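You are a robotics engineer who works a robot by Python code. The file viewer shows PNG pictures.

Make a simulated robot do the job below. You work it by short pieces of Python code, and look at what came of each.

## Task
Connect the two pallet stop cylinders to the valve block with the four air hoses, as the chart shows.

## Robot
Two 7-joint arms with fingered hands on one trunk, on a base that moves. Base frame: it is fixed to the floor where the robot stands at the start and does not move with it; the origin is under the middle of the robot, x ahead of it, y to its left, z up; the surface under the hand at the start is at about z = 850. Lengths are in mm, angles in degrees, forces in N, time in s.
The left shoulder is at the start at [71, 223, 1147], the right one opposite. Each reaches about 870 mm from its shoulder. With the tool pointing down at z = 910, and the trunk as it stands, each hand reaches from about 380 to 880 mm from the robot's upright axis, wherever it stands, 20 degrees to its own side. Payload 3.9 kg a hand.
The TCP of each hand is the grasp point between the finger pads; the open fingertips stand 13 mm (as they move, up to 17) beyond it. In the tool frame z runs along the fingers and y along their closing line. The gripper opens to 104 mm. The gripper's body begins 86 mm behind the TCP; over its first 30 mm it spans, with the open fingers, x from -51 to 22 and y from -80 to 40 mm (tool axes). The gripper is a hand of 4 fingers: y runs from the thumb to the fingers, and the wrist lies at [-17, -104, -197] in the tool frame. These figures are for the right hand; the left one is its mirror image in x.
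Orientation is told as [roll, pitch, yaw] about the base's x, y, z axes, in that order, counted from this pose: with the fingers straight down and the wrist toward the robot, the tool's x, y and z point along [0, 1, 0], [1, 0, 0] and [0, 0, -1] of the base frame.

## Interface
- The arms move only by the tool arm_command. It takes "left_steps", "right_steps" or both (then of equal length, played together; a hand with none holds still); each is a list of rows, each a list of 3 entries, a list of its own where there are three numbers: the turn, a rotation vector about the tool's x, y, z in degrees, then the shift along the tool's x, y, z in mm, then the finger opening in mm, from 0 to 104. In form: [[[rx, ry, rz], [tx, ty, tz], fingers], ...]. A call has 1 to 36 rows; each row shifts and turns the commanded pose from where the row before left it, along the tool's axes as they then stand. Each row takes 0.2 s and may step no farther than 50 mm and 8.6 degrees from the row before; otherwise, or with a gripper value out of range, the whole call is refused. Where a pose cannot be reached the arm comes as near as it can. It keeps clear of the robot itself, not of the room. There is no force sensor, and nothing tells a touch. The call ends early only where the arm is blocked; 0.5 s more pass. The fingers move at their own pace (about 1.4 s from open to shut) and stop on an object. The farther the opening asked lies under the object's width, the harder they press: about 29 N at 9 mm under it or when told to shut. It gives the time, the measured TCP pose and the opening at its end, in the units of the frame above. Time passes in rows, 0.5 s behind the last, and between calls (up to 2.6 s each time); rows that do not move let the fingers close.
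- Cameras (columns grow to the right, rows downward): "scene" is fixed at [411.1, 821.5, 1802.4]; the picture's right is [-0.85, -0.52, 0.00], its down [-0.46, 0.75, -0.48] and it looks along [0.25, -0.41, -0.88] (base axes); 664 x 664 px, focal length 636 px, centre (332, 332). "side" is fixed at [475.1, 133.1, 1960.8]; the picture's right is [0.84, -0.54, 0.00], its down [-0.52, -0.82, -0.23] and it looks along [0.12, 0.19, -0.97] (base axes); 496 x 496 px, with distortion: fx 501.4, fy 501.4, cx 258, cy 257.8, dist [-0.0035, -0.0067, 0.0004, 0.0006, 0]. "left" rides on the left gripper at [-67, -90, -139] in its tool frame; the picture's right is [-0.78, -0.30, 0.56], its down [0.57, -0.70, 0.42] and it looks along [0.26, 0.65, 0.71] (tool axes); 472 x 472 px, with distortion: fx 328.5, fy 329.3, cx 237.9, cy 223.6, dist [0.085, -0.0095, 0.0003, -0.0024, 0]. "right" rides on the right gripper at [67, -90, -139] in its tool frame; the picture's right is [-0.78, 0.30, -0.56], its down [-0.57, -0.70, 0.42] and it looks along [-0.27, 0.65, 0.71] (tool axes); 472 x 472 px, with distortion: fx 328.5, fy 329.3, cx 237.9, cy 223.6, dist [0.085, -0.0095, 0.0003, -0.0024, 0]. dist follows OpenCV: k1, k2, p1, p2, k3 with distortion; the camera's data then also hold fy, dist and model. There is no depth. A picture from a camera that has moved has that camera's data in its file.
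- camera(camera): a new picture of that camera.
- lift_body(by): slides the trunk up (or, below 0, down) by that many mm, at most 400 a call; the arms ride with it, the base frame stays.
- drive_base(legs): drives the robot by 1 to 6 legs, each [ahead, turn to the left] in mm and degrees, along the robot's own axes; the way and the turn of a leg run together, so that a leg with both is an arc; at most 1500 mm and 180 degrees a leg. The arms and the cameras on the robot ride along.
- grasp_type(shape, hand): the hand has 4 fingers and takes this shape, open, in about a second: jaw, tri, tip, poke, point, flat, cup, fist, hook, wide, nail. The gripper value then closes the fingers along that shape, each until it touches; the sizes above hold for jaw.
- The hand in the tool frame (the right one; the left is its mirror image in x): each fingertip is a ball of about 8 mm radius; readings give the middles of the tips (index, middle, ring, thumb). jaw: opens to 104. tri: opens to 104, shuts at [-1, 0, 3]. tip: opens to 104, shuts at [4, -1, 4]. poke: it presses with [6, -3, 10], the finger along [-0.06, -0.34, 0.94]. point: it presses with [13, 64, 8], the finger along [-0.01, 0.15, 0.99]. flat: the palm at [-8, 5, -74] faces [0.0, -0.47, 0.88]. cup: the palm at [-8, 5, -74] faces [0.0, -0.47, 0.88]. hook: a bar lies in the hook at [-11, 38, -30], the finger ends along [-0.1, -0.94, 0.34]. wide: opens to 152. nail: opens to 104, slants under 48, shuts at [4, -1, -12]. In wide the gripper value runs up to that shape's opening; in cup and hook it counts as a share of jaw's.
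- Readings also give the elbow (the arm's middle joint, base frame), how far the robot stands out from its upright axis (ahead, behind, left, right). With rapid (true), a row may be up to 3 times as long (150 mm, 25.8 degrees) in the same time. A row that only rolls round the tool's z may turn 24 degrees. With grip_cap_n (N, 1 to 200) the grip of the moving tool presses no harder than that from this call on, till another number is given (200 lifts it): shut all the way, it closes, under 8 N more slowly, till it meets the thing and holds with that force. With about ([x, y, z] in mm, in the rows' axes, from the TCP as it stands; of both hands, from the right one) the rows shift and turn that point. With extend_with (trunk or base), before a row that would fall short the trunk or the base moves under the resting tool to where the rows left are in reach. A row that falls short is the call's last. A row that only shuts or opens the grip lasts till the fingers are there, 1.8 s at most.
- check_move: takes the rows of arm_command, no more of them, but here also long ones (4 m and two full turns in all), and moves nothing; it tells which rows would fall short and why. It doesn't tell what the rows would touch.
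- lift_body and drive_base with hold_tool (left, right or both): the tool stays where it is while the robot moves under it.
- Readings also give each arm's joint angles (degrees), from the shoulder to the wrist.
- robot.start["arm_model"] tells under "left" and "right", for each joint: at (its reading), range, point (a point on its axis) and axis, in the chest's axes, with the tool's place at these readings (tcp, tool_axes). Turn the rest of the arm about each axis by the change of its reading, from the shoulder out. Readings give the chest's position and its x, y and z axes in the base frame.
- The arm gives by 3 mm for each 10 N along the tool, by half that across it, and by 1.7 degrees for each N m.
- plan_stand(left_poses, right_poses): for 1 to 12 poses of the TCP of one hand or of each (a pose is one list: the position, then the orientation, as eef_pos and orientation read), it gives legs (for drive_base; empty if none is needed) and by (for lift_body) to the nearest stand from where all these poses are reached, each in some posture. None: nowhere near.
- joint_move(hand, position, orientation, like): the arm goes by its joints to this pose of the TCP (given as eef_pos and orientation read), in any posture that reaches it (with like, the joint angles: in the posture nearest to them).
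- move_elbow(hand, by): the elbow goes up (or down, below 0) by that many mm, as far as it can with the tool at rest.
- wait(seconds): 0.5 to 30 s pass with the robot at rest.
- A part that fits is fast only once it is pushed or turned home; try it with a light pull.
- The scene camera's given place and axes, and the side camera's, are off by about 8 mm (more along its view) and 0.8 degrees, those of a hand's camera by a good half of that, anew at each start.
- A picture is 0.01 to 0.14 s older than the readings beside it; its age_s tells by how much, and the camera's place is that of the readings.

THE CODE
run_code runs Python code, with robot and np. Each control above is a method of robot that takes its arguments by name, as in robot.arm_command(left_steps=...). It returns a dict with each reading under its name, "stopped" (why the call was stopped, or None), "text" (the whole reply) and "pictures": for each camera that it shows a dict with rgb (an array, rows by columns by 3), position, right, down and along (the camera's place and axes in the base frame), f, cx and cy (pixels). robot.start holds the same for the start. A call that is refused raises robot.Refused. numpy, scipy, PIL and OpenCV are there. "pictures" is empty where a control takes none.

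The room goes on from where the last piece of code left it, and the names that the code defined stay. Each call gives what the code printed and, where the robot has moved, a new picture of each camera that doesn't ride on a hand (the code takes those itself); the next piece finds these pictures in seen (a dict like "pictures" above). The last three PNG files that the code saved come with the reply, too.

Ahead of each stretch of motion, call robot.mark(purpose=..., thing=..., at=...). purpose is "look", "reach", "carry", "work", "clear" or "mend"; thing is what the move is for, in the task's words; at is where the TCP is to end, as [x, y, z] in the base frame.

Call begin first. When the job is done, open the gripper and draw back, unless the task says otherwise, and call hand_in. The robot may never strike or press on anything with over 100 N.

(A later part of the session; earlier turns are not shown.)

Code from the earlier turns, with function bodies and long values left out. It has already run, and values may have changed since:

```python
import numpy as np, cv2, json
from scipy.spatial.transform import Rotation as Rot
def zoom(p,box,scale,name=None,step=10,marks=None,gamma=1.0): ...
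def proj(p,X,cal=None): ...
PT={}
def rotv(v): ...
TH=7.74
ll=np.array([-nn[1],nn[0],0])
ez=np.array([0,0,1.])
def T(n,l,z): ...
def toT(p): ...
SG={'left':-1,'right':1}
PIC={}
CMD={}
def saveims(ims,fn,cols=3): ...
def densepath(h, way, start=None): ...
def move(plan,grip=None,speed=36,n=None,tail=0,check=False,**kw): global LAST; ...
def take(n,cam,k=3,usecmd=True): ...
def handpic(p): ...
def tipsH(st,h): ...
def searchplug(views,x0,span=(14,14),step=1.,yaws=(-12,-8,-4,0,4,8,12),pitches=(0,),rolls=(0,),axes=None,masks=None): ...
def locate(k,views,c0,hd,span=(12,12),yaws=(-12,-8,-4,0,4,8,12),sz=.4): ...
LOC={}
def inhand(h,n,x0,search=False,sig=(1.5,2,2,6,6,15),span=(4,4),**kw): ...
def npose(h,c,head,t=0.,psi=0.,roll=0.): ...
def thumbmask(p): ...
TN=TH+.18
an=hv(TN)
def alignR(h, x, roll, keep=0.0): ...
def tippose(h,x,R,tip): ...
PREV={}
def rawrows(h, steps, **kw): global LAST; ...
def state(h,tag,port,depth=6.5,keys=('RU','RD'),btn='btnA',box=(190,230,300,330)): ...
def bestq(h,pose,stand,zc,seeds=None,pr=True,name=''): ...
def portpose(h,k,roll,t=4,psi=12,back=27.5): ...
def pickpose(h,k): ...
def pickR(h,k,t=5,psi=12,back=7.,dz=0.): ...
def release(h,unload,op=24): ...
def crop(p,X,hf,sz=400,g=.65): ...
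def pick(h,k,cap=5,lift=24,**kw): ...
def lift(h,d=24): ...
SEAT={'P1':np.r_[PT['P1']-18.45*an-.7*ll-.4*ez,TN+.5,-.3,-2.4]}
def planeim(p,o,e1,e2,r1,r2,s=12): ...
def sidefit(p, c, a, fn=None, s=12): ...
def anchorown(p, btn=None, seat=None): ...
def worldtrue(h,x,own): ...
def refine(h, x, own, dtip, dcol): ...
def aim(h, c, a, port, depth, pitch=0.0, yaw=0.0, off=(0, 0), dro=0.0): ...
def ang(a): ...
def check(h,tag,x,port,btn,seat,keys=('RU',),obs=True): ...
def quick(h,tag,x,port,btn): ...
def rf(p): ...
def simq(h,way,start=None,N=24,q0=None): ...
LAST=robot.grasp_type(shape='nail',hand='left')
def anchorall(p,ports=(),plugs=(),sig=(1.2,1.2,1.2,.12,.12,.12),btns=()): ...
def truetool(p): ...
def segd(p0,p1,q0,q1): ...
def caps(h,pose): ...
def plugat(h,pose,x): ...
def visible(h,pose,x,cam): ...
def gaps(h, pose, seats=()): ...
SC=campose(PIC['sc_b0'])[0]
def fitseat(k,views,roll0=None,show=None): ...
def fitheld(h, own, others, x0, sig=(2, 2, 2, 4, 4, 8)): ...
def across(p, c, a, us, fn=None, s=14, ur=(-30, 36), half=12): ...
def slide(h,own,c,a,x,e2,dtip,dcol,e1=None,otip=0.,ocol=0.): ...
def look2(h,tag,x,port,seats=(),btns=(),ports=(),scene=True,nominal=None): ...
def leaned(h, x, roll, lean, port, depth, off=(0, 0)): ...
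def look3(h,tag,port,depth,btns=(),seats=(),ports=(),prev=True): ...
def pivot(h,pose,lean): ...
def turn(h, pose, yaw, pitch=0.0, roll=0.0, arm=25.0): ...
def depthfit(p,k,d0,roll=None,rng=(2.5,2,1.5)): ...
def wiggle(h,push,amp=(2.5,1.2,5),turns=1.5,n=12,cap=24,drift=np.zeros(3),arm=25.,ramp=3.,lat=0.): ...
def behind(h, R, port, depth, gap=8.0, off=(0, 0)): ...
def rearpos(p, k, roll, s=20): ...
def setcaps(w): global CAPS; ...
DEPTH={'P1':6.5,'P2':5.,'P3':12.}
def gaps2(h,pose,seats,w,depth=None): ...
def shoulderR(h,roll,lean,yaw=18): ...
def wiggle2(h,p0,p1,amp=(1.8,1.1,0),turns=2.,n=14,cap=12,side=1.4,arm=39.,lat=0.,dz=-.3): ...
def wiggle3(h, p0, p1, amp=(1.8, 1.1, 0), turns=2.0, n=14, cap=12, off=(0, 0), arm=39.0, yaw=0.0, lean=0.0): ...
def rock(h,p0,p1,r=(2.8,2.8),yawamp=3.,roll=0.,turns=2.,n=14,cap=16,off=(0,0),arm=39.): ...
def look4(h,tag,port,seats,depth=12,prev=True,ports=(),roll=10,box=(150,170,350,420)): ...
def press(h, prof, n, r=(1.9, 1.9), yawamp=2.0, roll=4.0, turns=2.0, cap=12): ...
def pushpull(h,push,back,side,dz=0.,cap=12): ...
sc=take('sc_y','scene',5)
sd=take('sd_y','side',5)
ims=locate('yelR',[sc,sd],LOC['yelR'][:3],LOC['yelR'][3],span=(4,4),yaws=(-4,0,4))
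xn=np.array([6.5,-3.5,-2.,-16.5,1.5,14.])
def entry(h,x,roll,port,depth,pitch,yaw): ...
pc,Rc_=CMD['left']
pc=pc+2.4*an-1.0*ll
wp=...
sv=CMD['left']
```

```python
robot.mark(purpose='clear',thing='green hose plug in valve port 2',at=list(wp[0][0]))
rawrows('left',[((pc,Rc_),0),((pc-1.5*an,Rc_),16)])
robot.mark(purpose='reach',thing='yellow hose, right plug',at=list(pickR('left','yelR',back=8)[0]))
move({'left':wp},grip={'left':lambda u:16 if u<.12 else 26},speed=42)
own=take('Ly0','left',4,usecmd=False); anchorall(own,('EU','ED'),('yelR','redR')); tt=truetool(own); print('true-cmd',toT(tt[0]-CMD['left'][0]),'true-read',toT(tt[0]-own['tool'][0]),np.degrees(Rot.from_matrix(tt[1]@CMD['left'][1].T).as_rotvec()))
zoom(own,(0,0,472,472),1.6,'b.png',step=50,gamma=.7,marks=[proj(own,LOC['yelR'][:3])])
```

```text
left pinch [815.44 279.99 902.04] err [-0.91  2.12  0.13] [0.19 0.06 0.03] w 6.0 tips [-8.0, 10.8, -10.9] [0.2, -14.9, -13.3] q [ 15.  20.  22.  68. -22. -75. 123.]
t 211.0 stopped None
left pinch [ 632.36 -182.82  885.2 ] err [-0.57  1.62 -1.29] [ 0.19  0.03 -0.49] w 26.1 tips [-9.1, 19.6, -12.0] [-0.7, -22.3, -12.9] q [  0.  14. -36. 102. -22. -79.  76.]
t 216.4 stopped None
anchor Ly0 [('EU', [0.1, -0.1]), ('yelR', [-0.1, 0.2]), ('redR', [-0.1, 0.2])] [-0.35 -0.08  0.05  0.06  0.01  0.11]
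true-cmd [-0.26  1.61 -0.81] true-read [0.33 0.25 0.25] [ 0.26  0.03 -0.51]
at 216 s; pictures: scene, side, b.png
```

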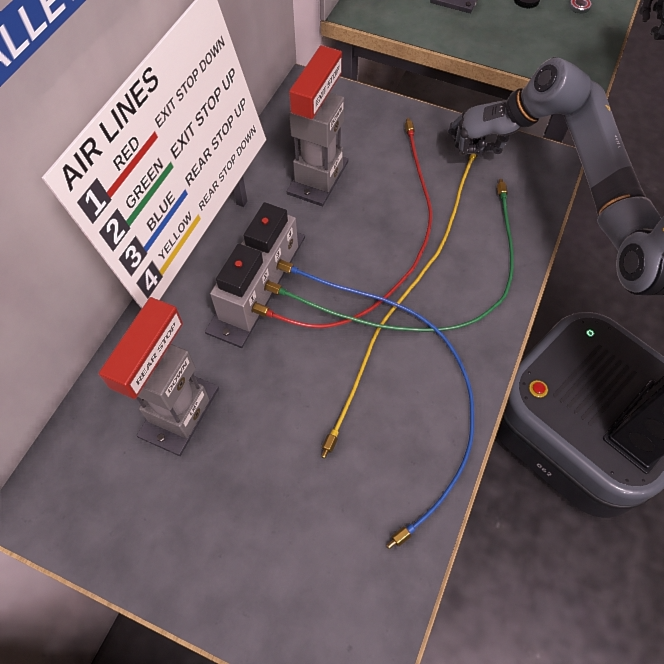

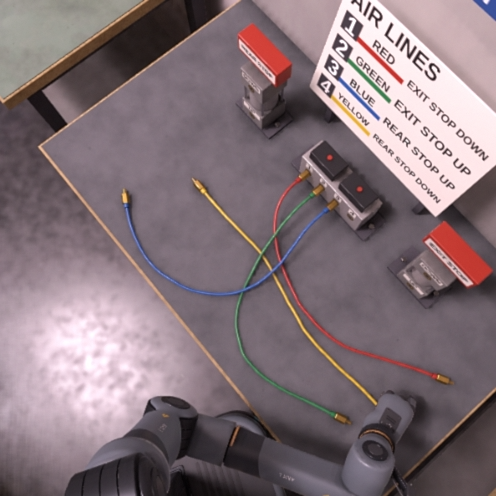

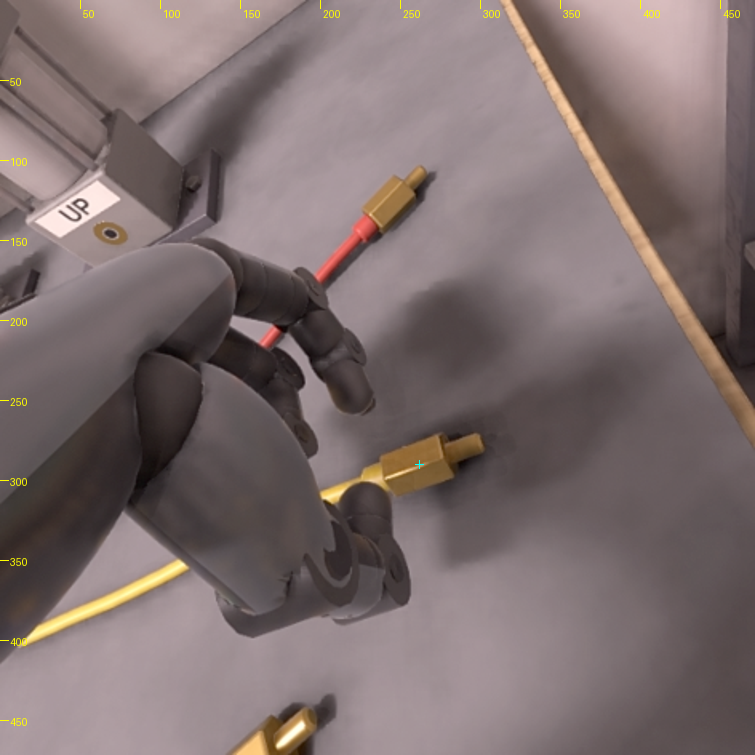

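```python
CMD['left']=(tt[0]-.2*ez,tt[1])
def grab(h,k,tag,dest,**kw):
    g=pick(h,k,**kw); s=SG[h]
    x,im0=inhand(h,h[0].upper()+tag+'1',[7.5,2.*s,-1,12*s,-5,-5*s],search=True,span=(2.8,2.8),yaws=(-5,0,5),pitches=(0,),rolls=(-10,0,10))
    if not 8<LAST[h+'_gripper_width']<19: saveims([im0],'a.png'); return None
    robot.mark(purpose='carry',thing=dest[0],at=list(dest[1]))
    lift(h); t=h[0].upper()+tag+'2'
    x,im=inhand(h,t,x,search=True,span=(2.1,2.1),yaws=(-4,0,4),pitches=(-3,2,7),rolls=(-12,-6,0,6,12))
    saveims([im0,im,np.array(zoom(PIC[t],(176,212,306,342) if h=='left' else (170,215,300,345),450/130,None,gamma=.6).resize((450,450)))],'a.png'); return x
xy=grab('left','yelR','y',('yellow hose, right plug, to valve port 4',entry('left',xn,-12,'P4',-28,16,0)[0]),back=8)
```

```text
left pinch [ 633.34 -186.08  858.4 ] err [ 0.4  -1.64 -0.09] [ 0.23 -0.06  0.11] w 26.1 tips [-9.1, 19.6, -12.0] [-0.7, -22.3, -12.9] q [  0.  13. -37.  97. -23. -76.  79.]
t 217.8 stopped None
left pinch [ 633.35 -185.99  858.4 ] err [ 0.41 -1.54 -0.09] [ 0.23 -0.06  0.11] w 13.3 tips [-8.2, 11.6, -12.1] [-1.7, -17.2, -12.8] q [  0.  13. -37.  97. -23. -76.  79.]
t 219.1 stopped None
Ly1 plug [  7.4   -3.82   0.33 -13.51  -5.36   4.27] sd [0.28 0.41 0.6  0.4  0.66 0.64] tip [31.6  -9.64 -2.01]
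   fingertips [[4.2, 12.6, 0.1], [-2.3, -16.2, 0.8]] w 13.3
left pinch [ 634.74 -185.68  882.6 ] err [ 1.77 -1.22  0.11] [0.29 0.07 0.2 ] w 12.0 tips [-8.2, 11.0, -11.2] [-0.1, -15.5, -12.7] q [  0.  13. -36. 101. -23. -79.  76.]
t 220.0 stopped None
Ly2 plug [  4.71  -1.61  -6.3  -14.76  -3.6    6.62] sd [0.3  0.46 0.68 0.43 0.73 0.74] tip [28.83 -7.97 -7.88]
   fingertips [[4.2, 12.0, -0.8], [-3.9, -14.5, 0.7]] w 12.0
at 220 s; pictures: scene, side, a.png
```

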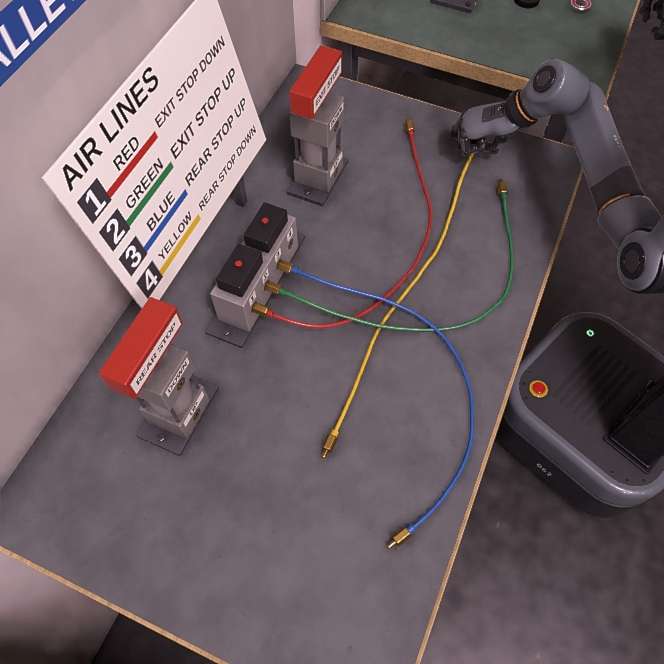

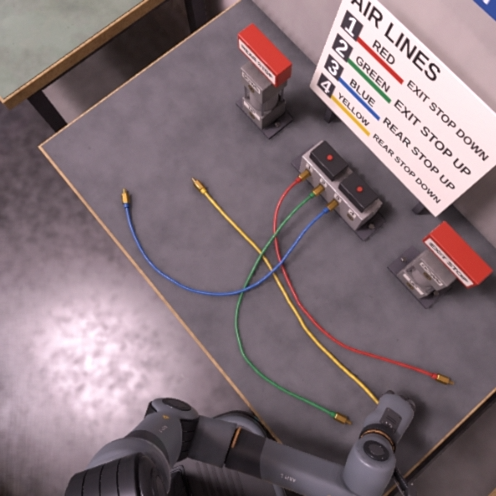

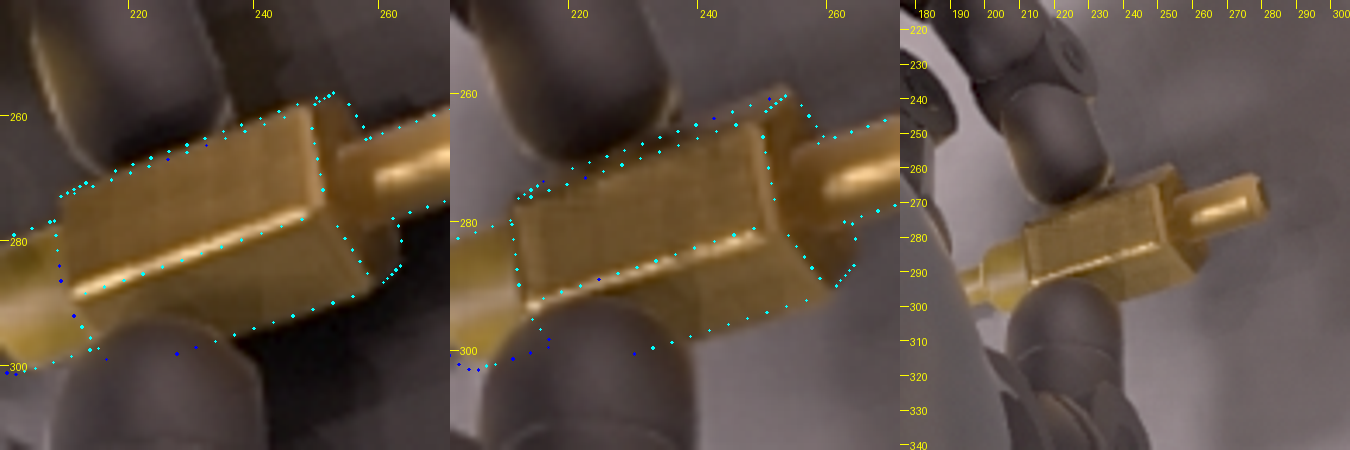

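```python
xy=np.array([6.3,-3.8,-2.4,-16.5,.5,14.])
SO=entry('left',xy,-12,'P4',-26,15,-1); SO=(SO[0]+20*ez,SO[1])
wp=[npose('left',T(655,-150,935),TH-80,12,16),npose('left',T(715,10,990),TH-44,20,16,-4),npose('left',T(775,150,950),TH-10,18,16,-10),SO]
for u in (.5,.65,.8,.9,1): print(u,gaps2('left',densepath('left',wp)[0](u),('P3',),10))
move({'left':wp},speed=32,check=True)
```

```text
0.5 {'chart': 290.7, 'P3': (218.9, 4)}
0.65 {'chart': 246.9, 'P3': (163.2, 3)}
0.8 {'chart': 191.1, 'P3': (102.1, 1)}
0.9 {'chart': 149.3, 'P3': (62.8, 1)}
1 {'chart': 97.7, 'P3': (19.3, 1)}
17 rows every row is in reach
left fingertips at the last pose, as now bent (base frame): [[759.0, 304.0, 917.0], [739.0, 274.0, 950.0], [722.0, 262.0, 952.0], [764.0, 276.0, 912.0]]
at 220 s; pictures: scene, side
```

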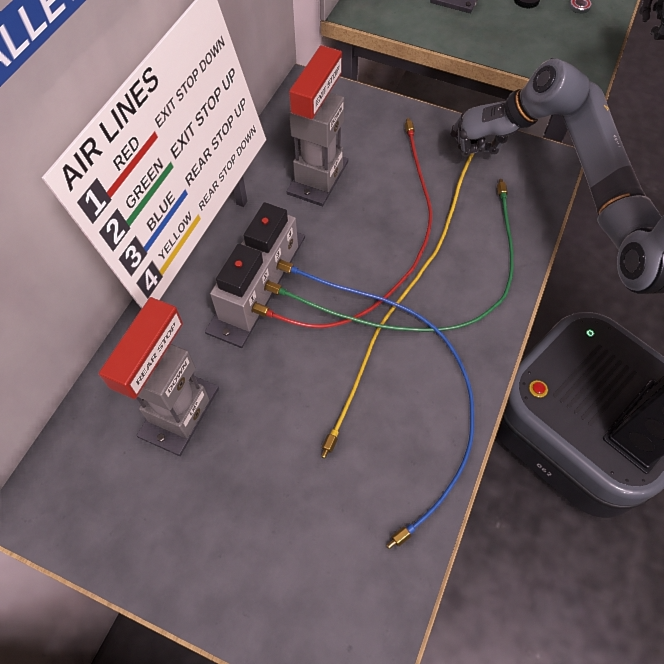

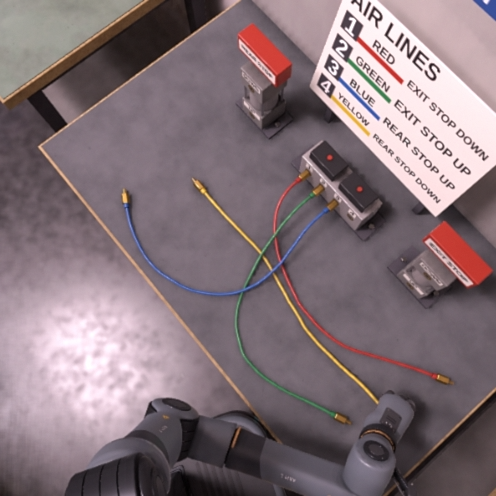

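```python
wp=[npose('left',T(655,-150,920),TH-80,10,16),npose('left',T(715,10,955),TH-44,16,16,-4),npose('left',T(775,150,935),TH-10,16,16,-10),SO]
move({'left':wp},speed=30,grip_cap_n=9)
def standoff(h,tag,x0,port,seats=(),ports=()):
    own=take(h[0].upper()+tag,h,6,usecmd=False); sc=take('sc_'+tag,'scene',8)
    anchorall(own,ports,seats,sig=(1.3,1.3,1.3,.15,.15,.15)); tt=truetool(own); print('true-cmd',toT(tt[0]-CMD[h][0]),'true-read',toT(tt[0]-own['tool'][0]),'tips',tipsH(LAST,h).round(1).tolist())
    x1=searchplug([handpic(own)],x0,(2.1,2.1),.7,axes=(np.array([1.,0,0]),np.array([0,.85*SG[h],-.53])),masks=[thumbmask(own)],yaws=(-3,0,3),pitches=(0,),rolls=(-6,0,6))
    c,a,x,ims=fitheld(h,own,[sc],x1,sig=(1.2,1.2,.8,3,2,8)); print(x,'tip',toT(c+25*a-PT[port]),ang(a))
    i1,e1,o1=across(own,c,a,(17,19,21,23),s=10,ur=(-60,32)); i2,e2,o2=across(sc,c,a,(17,19,21,23),s=10,ur=(-60,32)); saveims([i1,i2],'a.png',1)
    zoom(own,(0,0,472,472),1.6,'b.png',step=50,gamma=.7)
    return own,c,a,x,e1,e2
own,c,a,x,e1,e2=standoff('left','y3',xy,'P4',('P1','P2','P3'))
```

```text
left pinch [793.75 186.35 914.24] err [-1.32 -0.3  -0.38] [-0.03 -0.    0.38] w 8.6 tips [-8.5, 10.0, -12.1] [-0.1, -15.5, -12.7] q [ 20.  17.   7.  64. -31. -97. 126.]
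t 223.9 stopped None
anchor Ly3 [('P1', [-0.2, 0.1]), ('P2', [0.0, 0.2]), ('P3', [0.1, -0.3])] [-0.41 -0.04  0.37 -0.02 -0.04 -0.02]
true-cmd [-2.02 -0.14 -0.17] true-read [-0.59  0.2  -0.08] tips [[4.5, 11.0, 0.1], [-3.9, -14.5, 0.7]]
[  6.48  -3.79  -4.29 -17.12   3.32  -0.28] tip [-27.71  -0.08  19.21] (-1.9, 17.6)
across Ly3 dir [-0.17  0.78  0.6 ] [(17, -0.75, 4.2), (19, -0.88, 4.1), (21, -0.83, 4.1), (23, -0.8, 4.2)]
across sc_y3 dir [-0.18 -0.85  0.49] [(17, -0.85, 6.8), (19, -1.11, 6.8), (21, -1.09, 6.9), (23, -1.48, 7.8)]
at 224 s; pictures: scene, side, a.png, b.png
```

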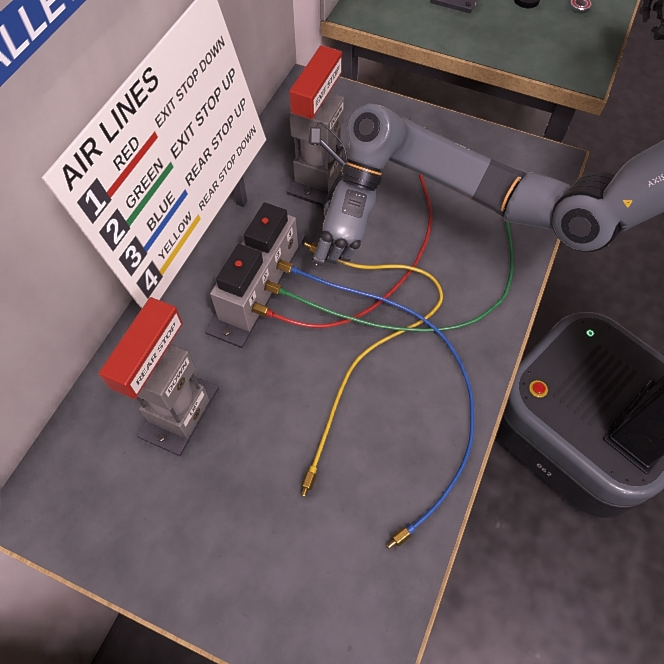

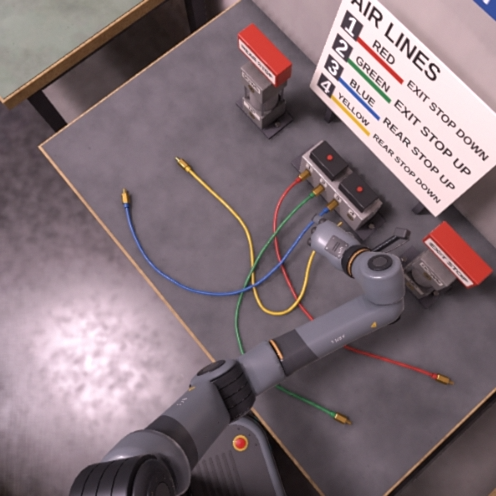

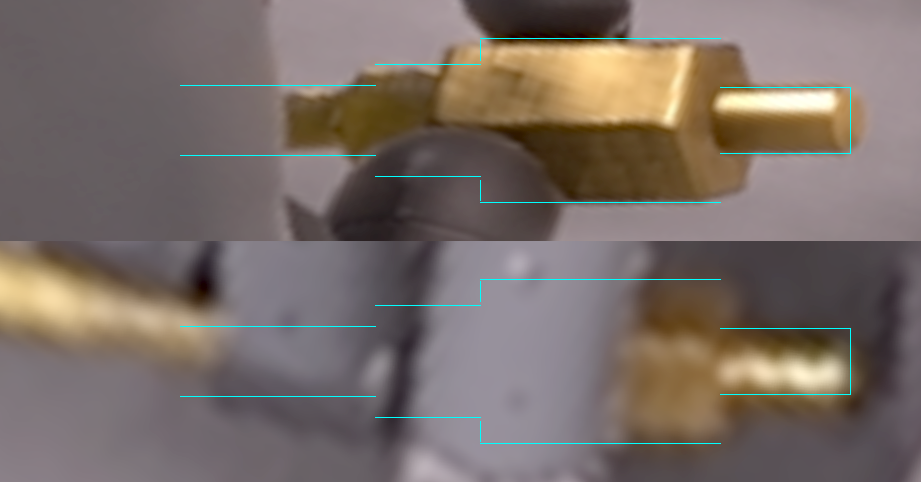

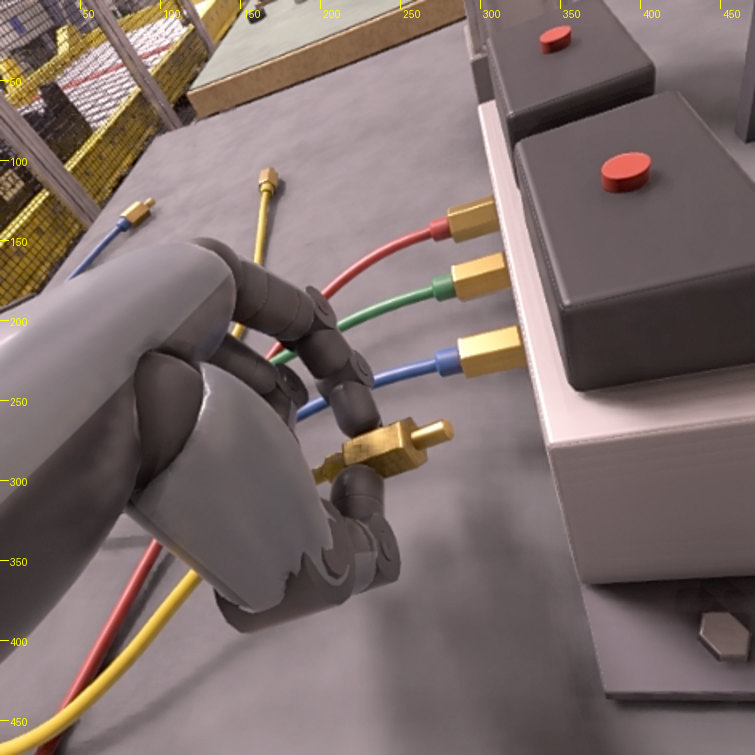

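```python
c2,a2,xy2=slide('left',own,c,a,x,e2,-.85,.6); print(xy2,toT(c2+25*a2-PT['P4']),ang(a2))
t_full=truetool(own); d_=own['dev'].copy(); anchorall(own,(),(),btns=('btnA','btnB'),sig=(1,1,1,.15,.15,.15)); BB=t_full[0]-truetool(own)[0]; own['dev']=d_; print('BB',toT(BB))
CMD['left']=t_full
A1=aim('left',c2,a2,'P4',-12,9,-1,(0,4)); A2=aim('left',c2,a2,'P4',-3,6,-1); print(gaps2('left',aim('left',c2,a2,'P4',2.2,6,-1),('P3',),9))
robot.mark(purpose='carry',thing='yellow hose plug to valve port 4',at=list(A2[0]))
move({'left':[A1,A2]},n=5)
def atmouth(h,tag,x,port,btns=(),seats=(),ports=()):
    own=take(h[0].upper()+tag,h,5,usecmd=False); c,a=plugat(h,own['tool'],x); print('by readings',toT(c+25*a-PT[port]),'by cmd',toT(plugat(h,CMD[h],x)[0]+25*plugat(h,CMD[h],x)[1]-PT[port]))
    if btns or seats or ports: anchorall(own,ports,seats,btns=btns,sig=(1,1,1,.15,.15,.15))
    tt=truetool(own); tt=(tt[0]+BB,tt[1]); c,a=plugat(h,tt,x); print('anchored',toT(c+25*a-PT[port]),ang(a),'tips',tipsH(LAST,h).round(1).tolist())
    sc=take('sc_'+tag,'scene',8); saveims([across(own,c-BB,a,(),s=10,ur=(-60,32))[0],across(sc,c,a,(17,19,21),s=10,ur=(-60,32))[0]],'a.png',1); zoom(own,(0,0,472,472),1.6,'b.png',step=50,gamma=.7)
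    return own,tt,c,a
own,tt,c,a=atmouth('left','y4',xy2,'P4',('btnA','btnB'))
```

```text
[  6.5   -3.78  -4.33 -16.04   1.2   -0.28] [-27.44   0.6   18.41] (-0.3, 15.8)
anchor Ly3 [('btnA', [0.1, -0.0]), ('btnB', [-0.1, -0.2])] [-0.08 -0.41 -0.1   0.02  0.   -0.01]
BB [-0.65 -0.1  -0.49]
{'block': (12.5, 7), 'Ehead': (8.3, 10), 'chart': 40.3, 'P3': (3.9, 1)}
left pinch [816.54 185.7  900.68] err [-0.73 -0.59 -0.93] [-0.05  0.01 -0.01] w 8.6 tips [-8.5, 10.0, -12.1] [-0.1, -15.5, -12.7] q [ 32.  20.   6.  44. -28. -96. 123.]
t 225.9 stopped None
by readings [-3.1  -0.48 -1.02] by cmd [-3.   -0.01  0.  ]
anchor Ly4 [('btnB', [-0.2, -0.4])] [-0.43 -0.83 -0.31  0.05 -0.02 -0.01]
anchored [-3.75 -0.09 -0.5 ] (-1.1, 6.0) tips [[4.5, 11.0, 0.1], [-3.9, -14.5, 0.7]]
across Ly4 dir [-0.05  0.78  0.63] []
across sc_y4 dir [-0.07 -0.85  0.52] [(17, -0.77, 5.9), (19, -0.78, 6.7), (21, -0.8, 6.3)]
at 226 s; pictures: scene, side, a.png, b.png
```

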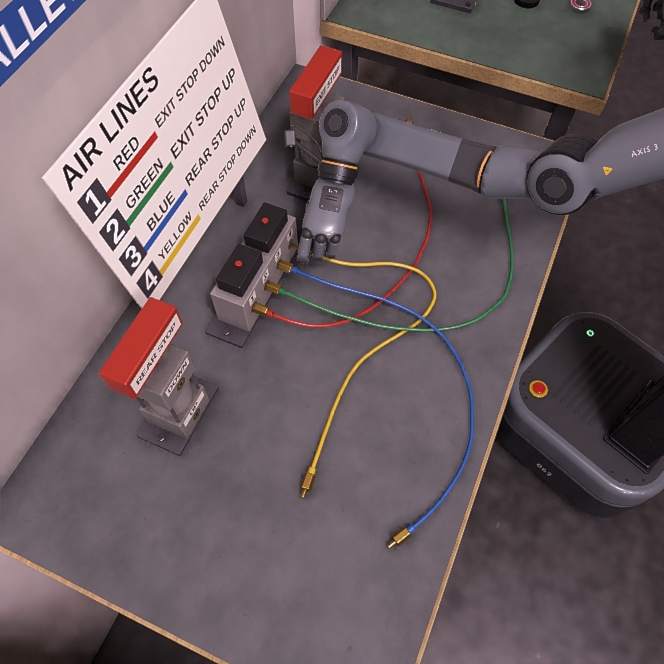

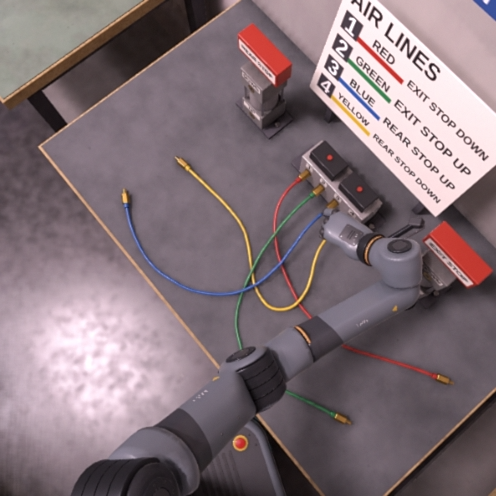

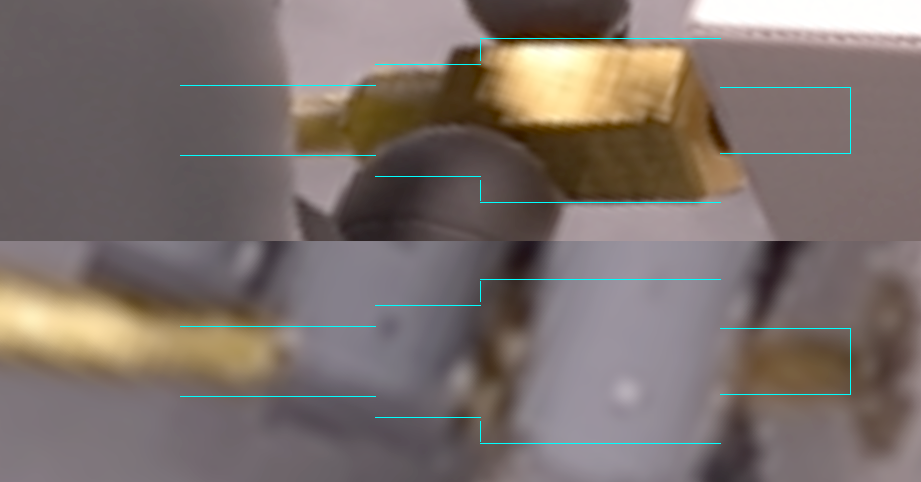

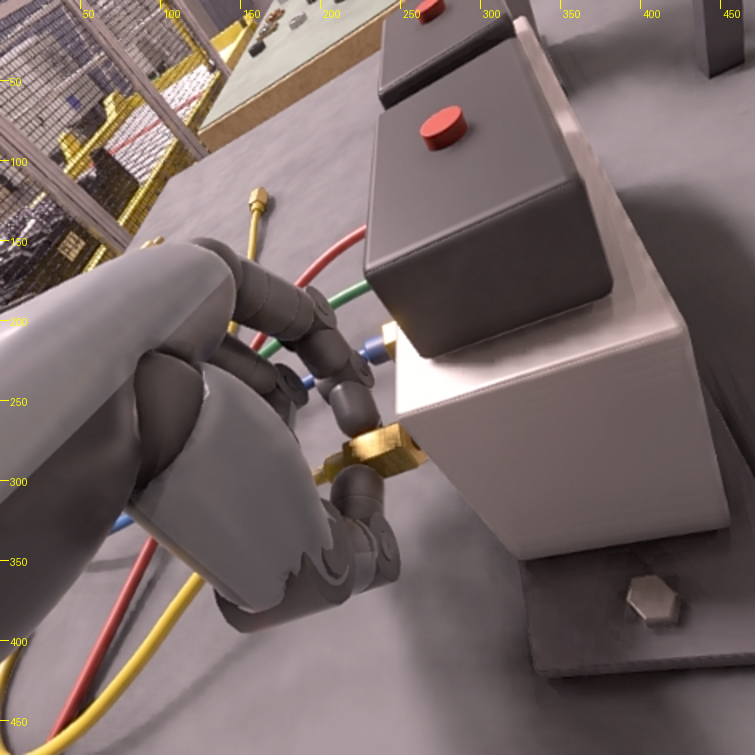

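```python
def enter(h,tt,x,port,corr,roll,pitch,yaw,lean=16,preyaw=2.,depth=4.):
    # tt: true tool pose now; corr: how far the real tip lies from the believed one (l,z)
    CMD[h]=(tt[0]+corr[0]*ll+corr[1]*ez,tt[1]); c,a=plugat(h,CMD[h],x)
    E0=aim(h,c,a,port,0,pitch,yaw); E1=aim(h,c,a,port,2.2,pitch,yaw); E2=turn(h,leaned(h,x,roll,lean,port,depth),-SG[h]*preyaw,arm=x[0]+22)
    f,L=densepath(h,[E2],E1); rawrows(h,[(E0,0),(E1,0),(f(.12),0),(f(.4),0),(f(.75),0),(E2,0)])
robot.mark(purpose='work',thing='yellow hose plug into valve port 4',at=list(leaned('left',xy2,-12,16,'P4',12)[0]))
enter('left',tt,xy2,'P4',(.4,-.5),-12,6,-1); BB=np.zeros(3)
own=look4('left','y5','P4',('P3',),4,prev=False,roll=12,box=(150,150,350,400))
```

```text
left pinch [825.31 184.37 904.23] err [ 0.55 -0.39 -0.55] [ 0.01  0.26 -0.18] w 9.1 tips [-8.5, 9.5, -11.9] [0.5, -15.9, -12.6] q [ 27.  19.   6.  51. -30. -92. 128.]
t 227.6 stopped None
anchor Ly5 [('P3', [-0.1, 0.0])] [-0.78  0.11  0.05 -0.01 -0.04 -0.  ]
true-cmd [-1.61 -0.69  0.06] pinch [823.16 184.06 904.84] tips [[4.5, 10.5, -0.1], [-4.5, -14.9, 0.6]] tilt [0.0, 0.0]
across Ly5 dir [-0.    0.82  0.58] []
across sc_y5 dir [ 0.   -0.84  0.54] []
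depth 1.7 refs [np.float64(12.0)] scene 18.2
at 228 s; pictures: scene, side, a.png, b.png
```

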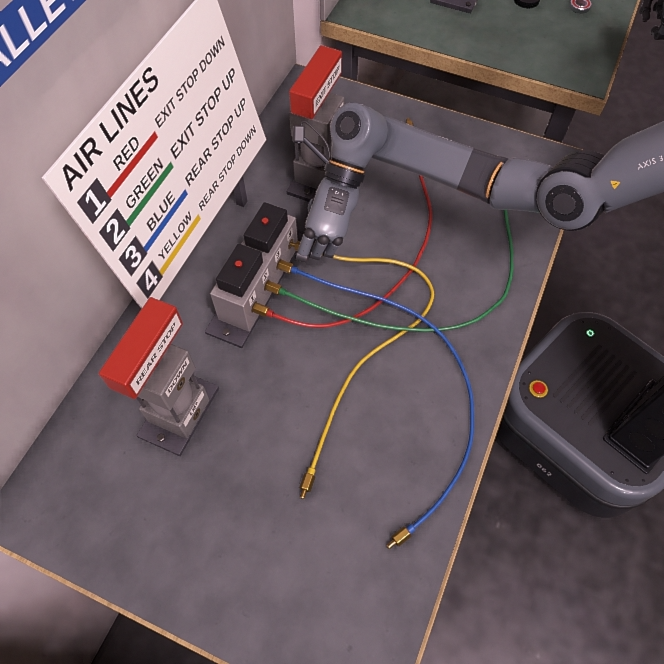

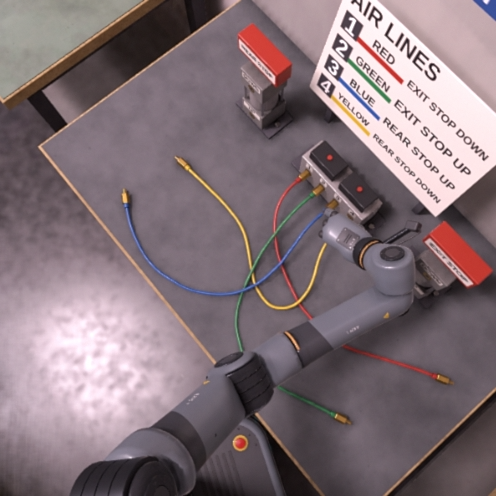

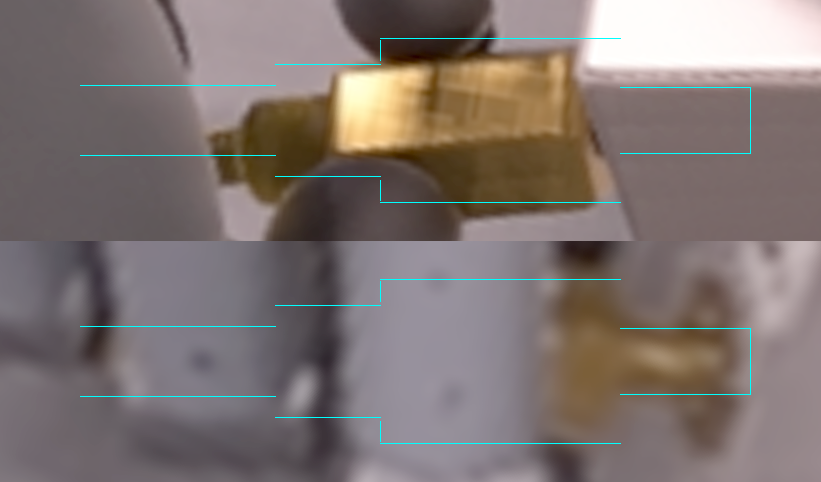

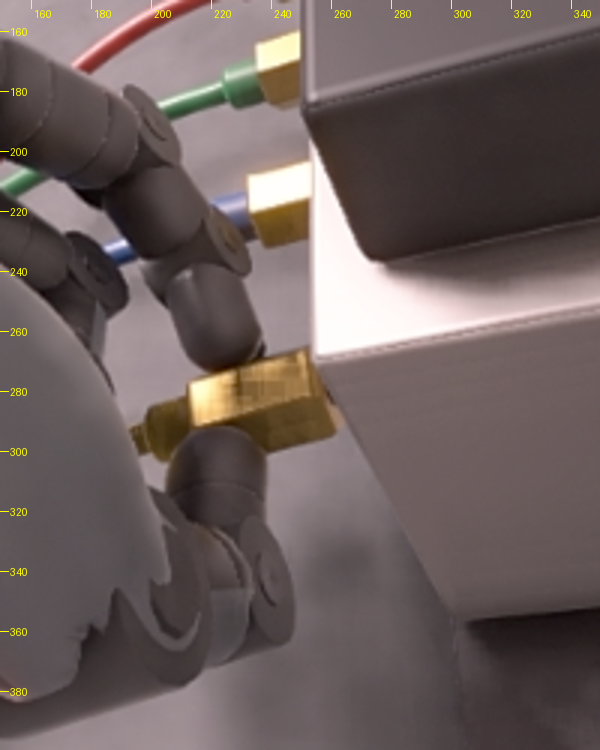

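```python
def press2(h,base,prof,n,r=(1.15,1.15),yawamp=2.3,roll=4.,turns=2.5,cap=22):
    K=np.array([(0,0,0,0)]+list(prof),float); st=[(base,0)]
    for i in range(1,n+1):
        s=i/n; e=min(1,n*s/3,n*(1-s)/3+1e-9); ph=2*np.pi*turns*s; f,l_,z_=[np.interp(s,K[:,0],K[:,j]) for j in (1,2,3)]
        p,R=turn(h,base,yawamp*e*np.cos(ph),0,roll*e*np.sin(ph+.8),0.)
        st.append(((p+f*an+l_*ll+z_*ez+e*(r[1]*np.sin(ph)*ez-r[0]*np.cos(ph)*ll),R),0))
    rawrows(h,st,grip_cap_n=cap)
b=turn('left',CMD['left'],-2.2,arm=29); b=(b[0]+1.8*ez+1.0*an,b[1])
press2('left',b,[(.25,4.5,-1.0,.2),(.9,12.5,-1.5,.4),(1,12.5,-1.5,.4)],17,cap=20)
own=look4('left','y6','P4',('P3',),12,roll=12,box=(150,150,350,400))
```

```text
left pinch [833.46 185.44 905.53] err [-4.83  1.02 -1.45] [0.02 0.26 0.12] w 6.4 tips [-7.7, 9.6, -11.2] [2.2, -15.0, -13.1] q [ 29.  19.   6.  48. -30. -90. 127.]
t 231.7 stopped None
anchor Ly6 [('P3', [-0.3, 0.0])] [-1.8   0.17  0.02 -0.01 -0.1  -0.  ]
true-cmd [-7.14  1.13 -0.88] pinch [831.15 185.54 906.09] tips [[3.7, 10.6, -0.8], [-6.2, -14.0, 1.1]] tilt [-0.0014, -0.0001]
across Ly6 dir [-0.    0.82  0.58] []
across sc_y6 dir [ 0.   -0.84  0.54] []
depth 7.1 refs [np.float64(14.0)] scene 7.4
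at 232 s; pictures: scene, side, a.png, b.png
```

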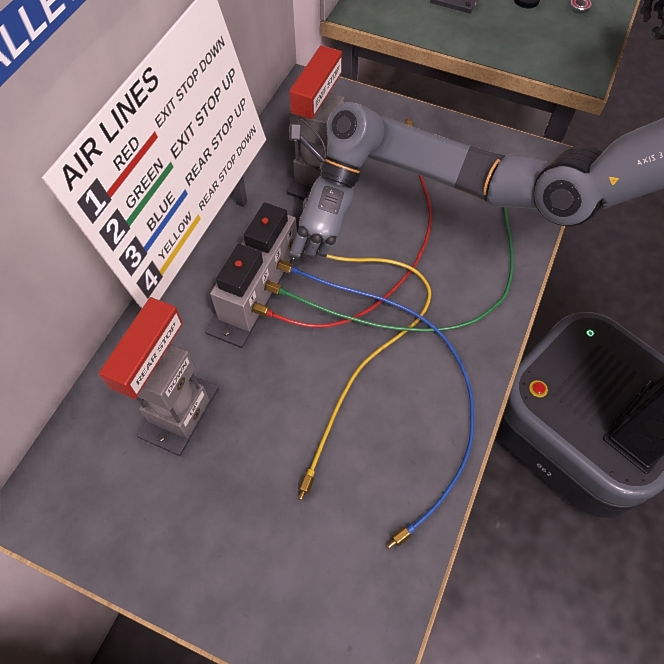

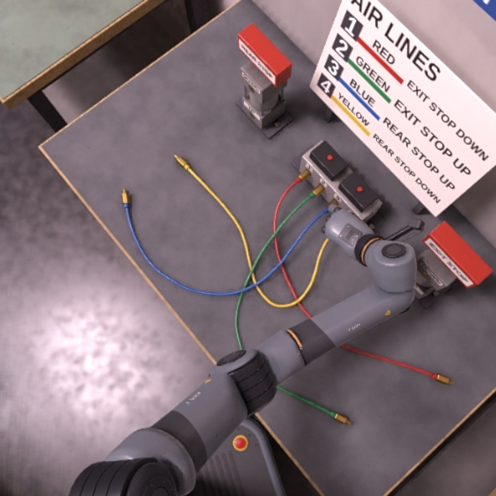

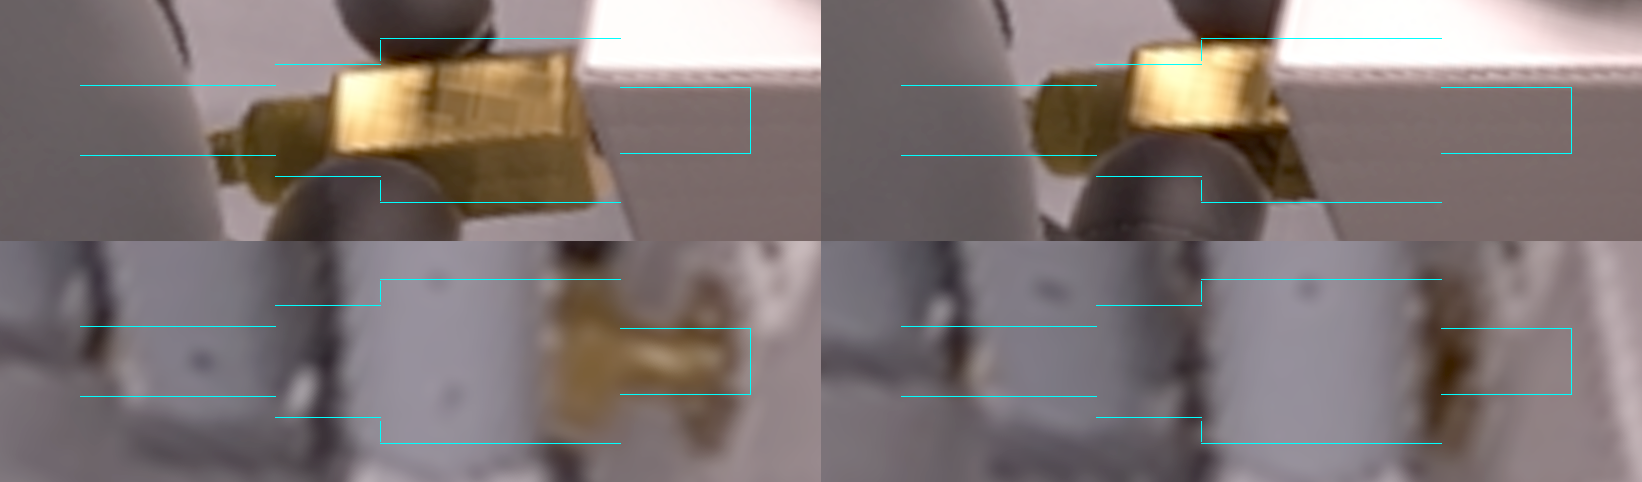

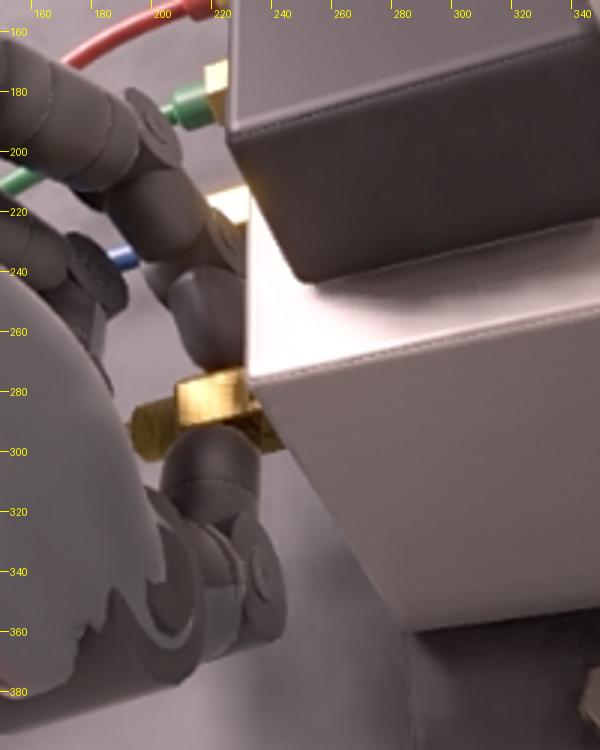

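```python
import inspect
own=take('Ly_a','left',8,usecmd=False); sc=take('sc_y_a','scene',8); sd=take('sd_y_a','side',8)
zoom(own,(0,0,472,472),2,'a.png',step=50,gamma=.7)
zoom(own,(150,170,350,420),4,'b.png',step=20,gamma=.7)
uv=proj(sc,PT['P4']); print(uv, proj(sd,PT['P4']))
zoom(sc,(int(uv[0])-70,int(uv[1])-60,int(uv[0])+70,int(uv[1])+80),6,'c.png',step=20,gamma=.7)
print(LAST['left_gripper_width'], toT(CMD['left'][0]), toT(own['tool'][0]), xy2, SEAT, DEPTH, PREV.keys() if hasattr(PREV,'keys') else PREV)
```

```text
[290.08 243.28] [349.68 216.73]
6.4 [837.31 186.78 894.55] [832.22 188.05 893.09] [  6.5   -3.78  -4.33 -16.04   1.2   -0.28] {'P1': array([788.14, 432.95, 900.22,   7.92,   0.3 ,  10.  ]), 'P2': array([794.39, 387.52, 900.22,   7.92,   0.3 ,  13.  ]), 'P3': array([800.8 , 341.92, 900.22,   7.92,   0.3 ,  10.  ])} {'P1': 12.0, 'P2': 12.0, 'P3': 12.0} dict_keys(['im', 'own', 'l3'])
at 232 s; pictures: a.png, b.png, c.png
```

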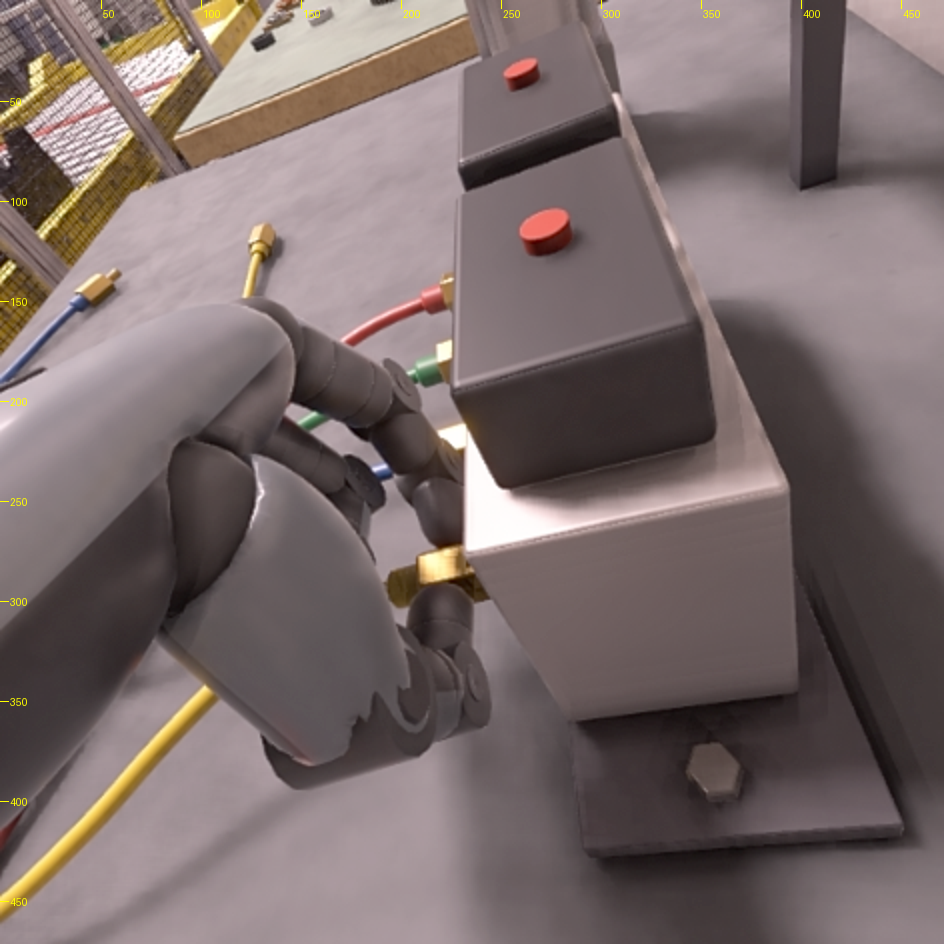

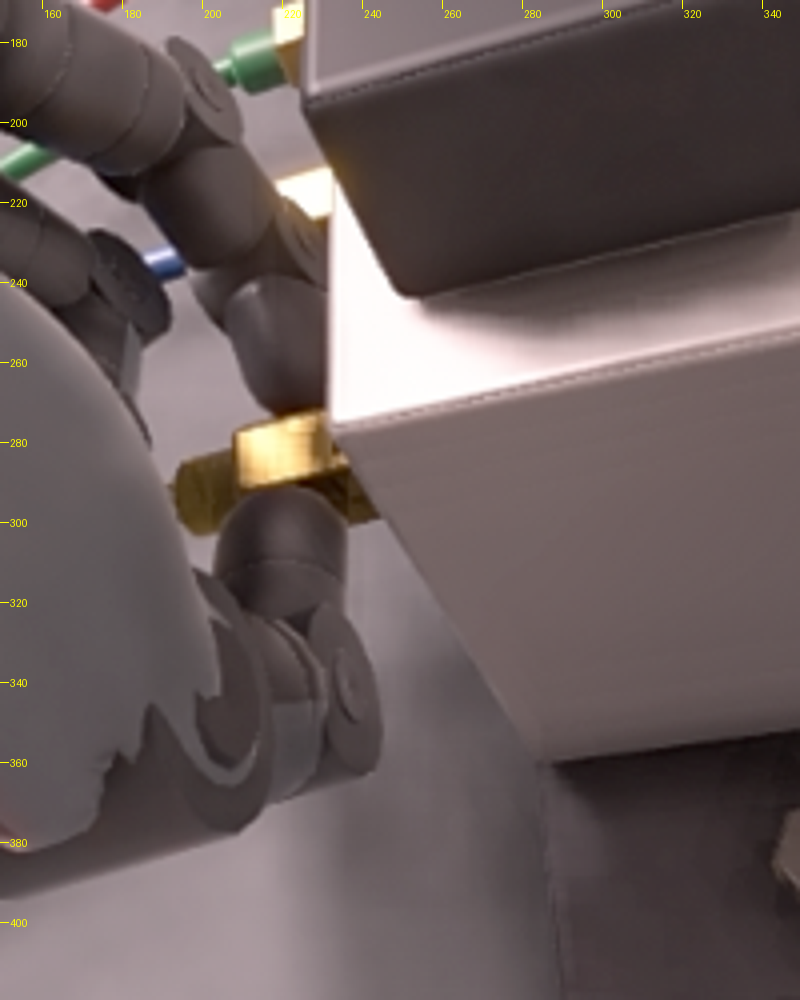

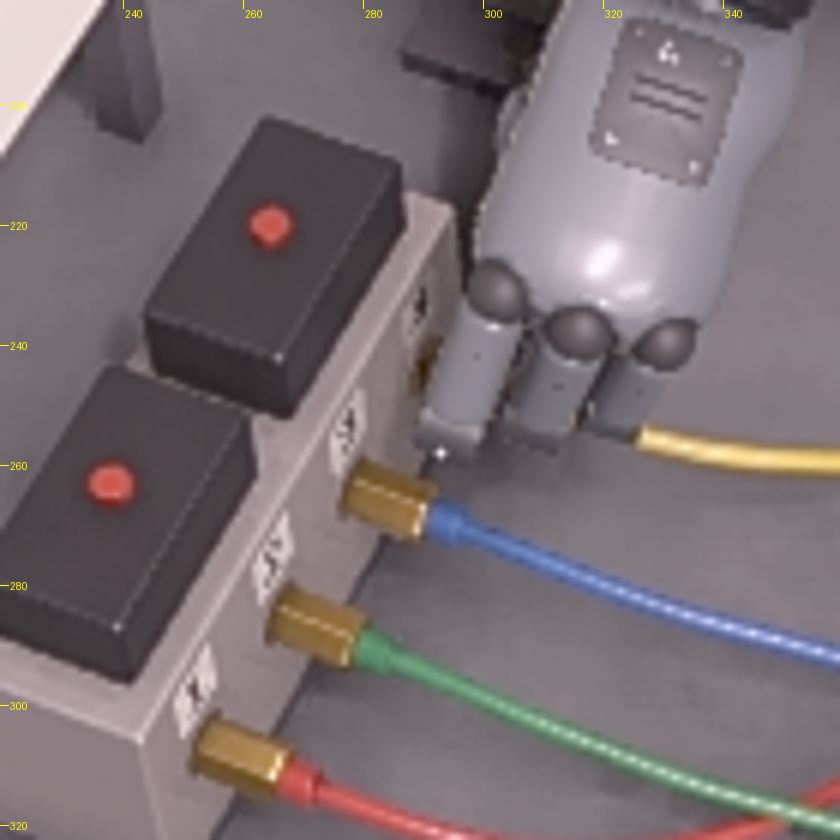

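```python
robot.mark(purpose='work',thing='yellow hose plug in port 4',at=list(CMD['left'][0]+4*an))
press2('left',CMD['left'],[(.3,1.5,-.3,0),(.9,4.,-.6,0),(1,4.,-.6,0)],14,cap=24)
own=look4('left','y_b','P4',['P1','P2','P3'],roll=-12)
zoom(own,(150,170,350,420),4,'c.png',step=20,gamma=.7)
```

```text
left pinch [837.44 184.29 905.03] err [-4.85  0.46 -1.95] [0.02 0.26 0.12] w 5.5 tips [-7.7, 9.6, -11.2] [1.4, -13.9, -11.8] q [ 30.  19.   6.  47. -30. -89. 127.]
t 235.1 stopped None
anchor Ly_b [('P1', [2.2, 0.3]), ('P2', [-0.8, -0.9]), ('P3', [-1.5, 0.6])] [-3.21  0.08 -0.34  0.01 -0.04  0.15]
true-cmd [-8.14  0.87 -0.34] pinch [834.18 184.68 906.63] tips [[3.7, 10.6, -0.8], [-5.4, -12.9, -0.2]] tilt [-0.0019, -0.0001]
across Ly_b dir [-0.    0.82  0.58] []
across sc_y_b dir [ 0.   -0.84  0.54] []
depth 1.6 refs [np.float64(1.4), np.float64(8.9), np.float64(16.6)] scene 11.0
at 235 s; pictures: scene, side, a.png, b.png, c.png
```

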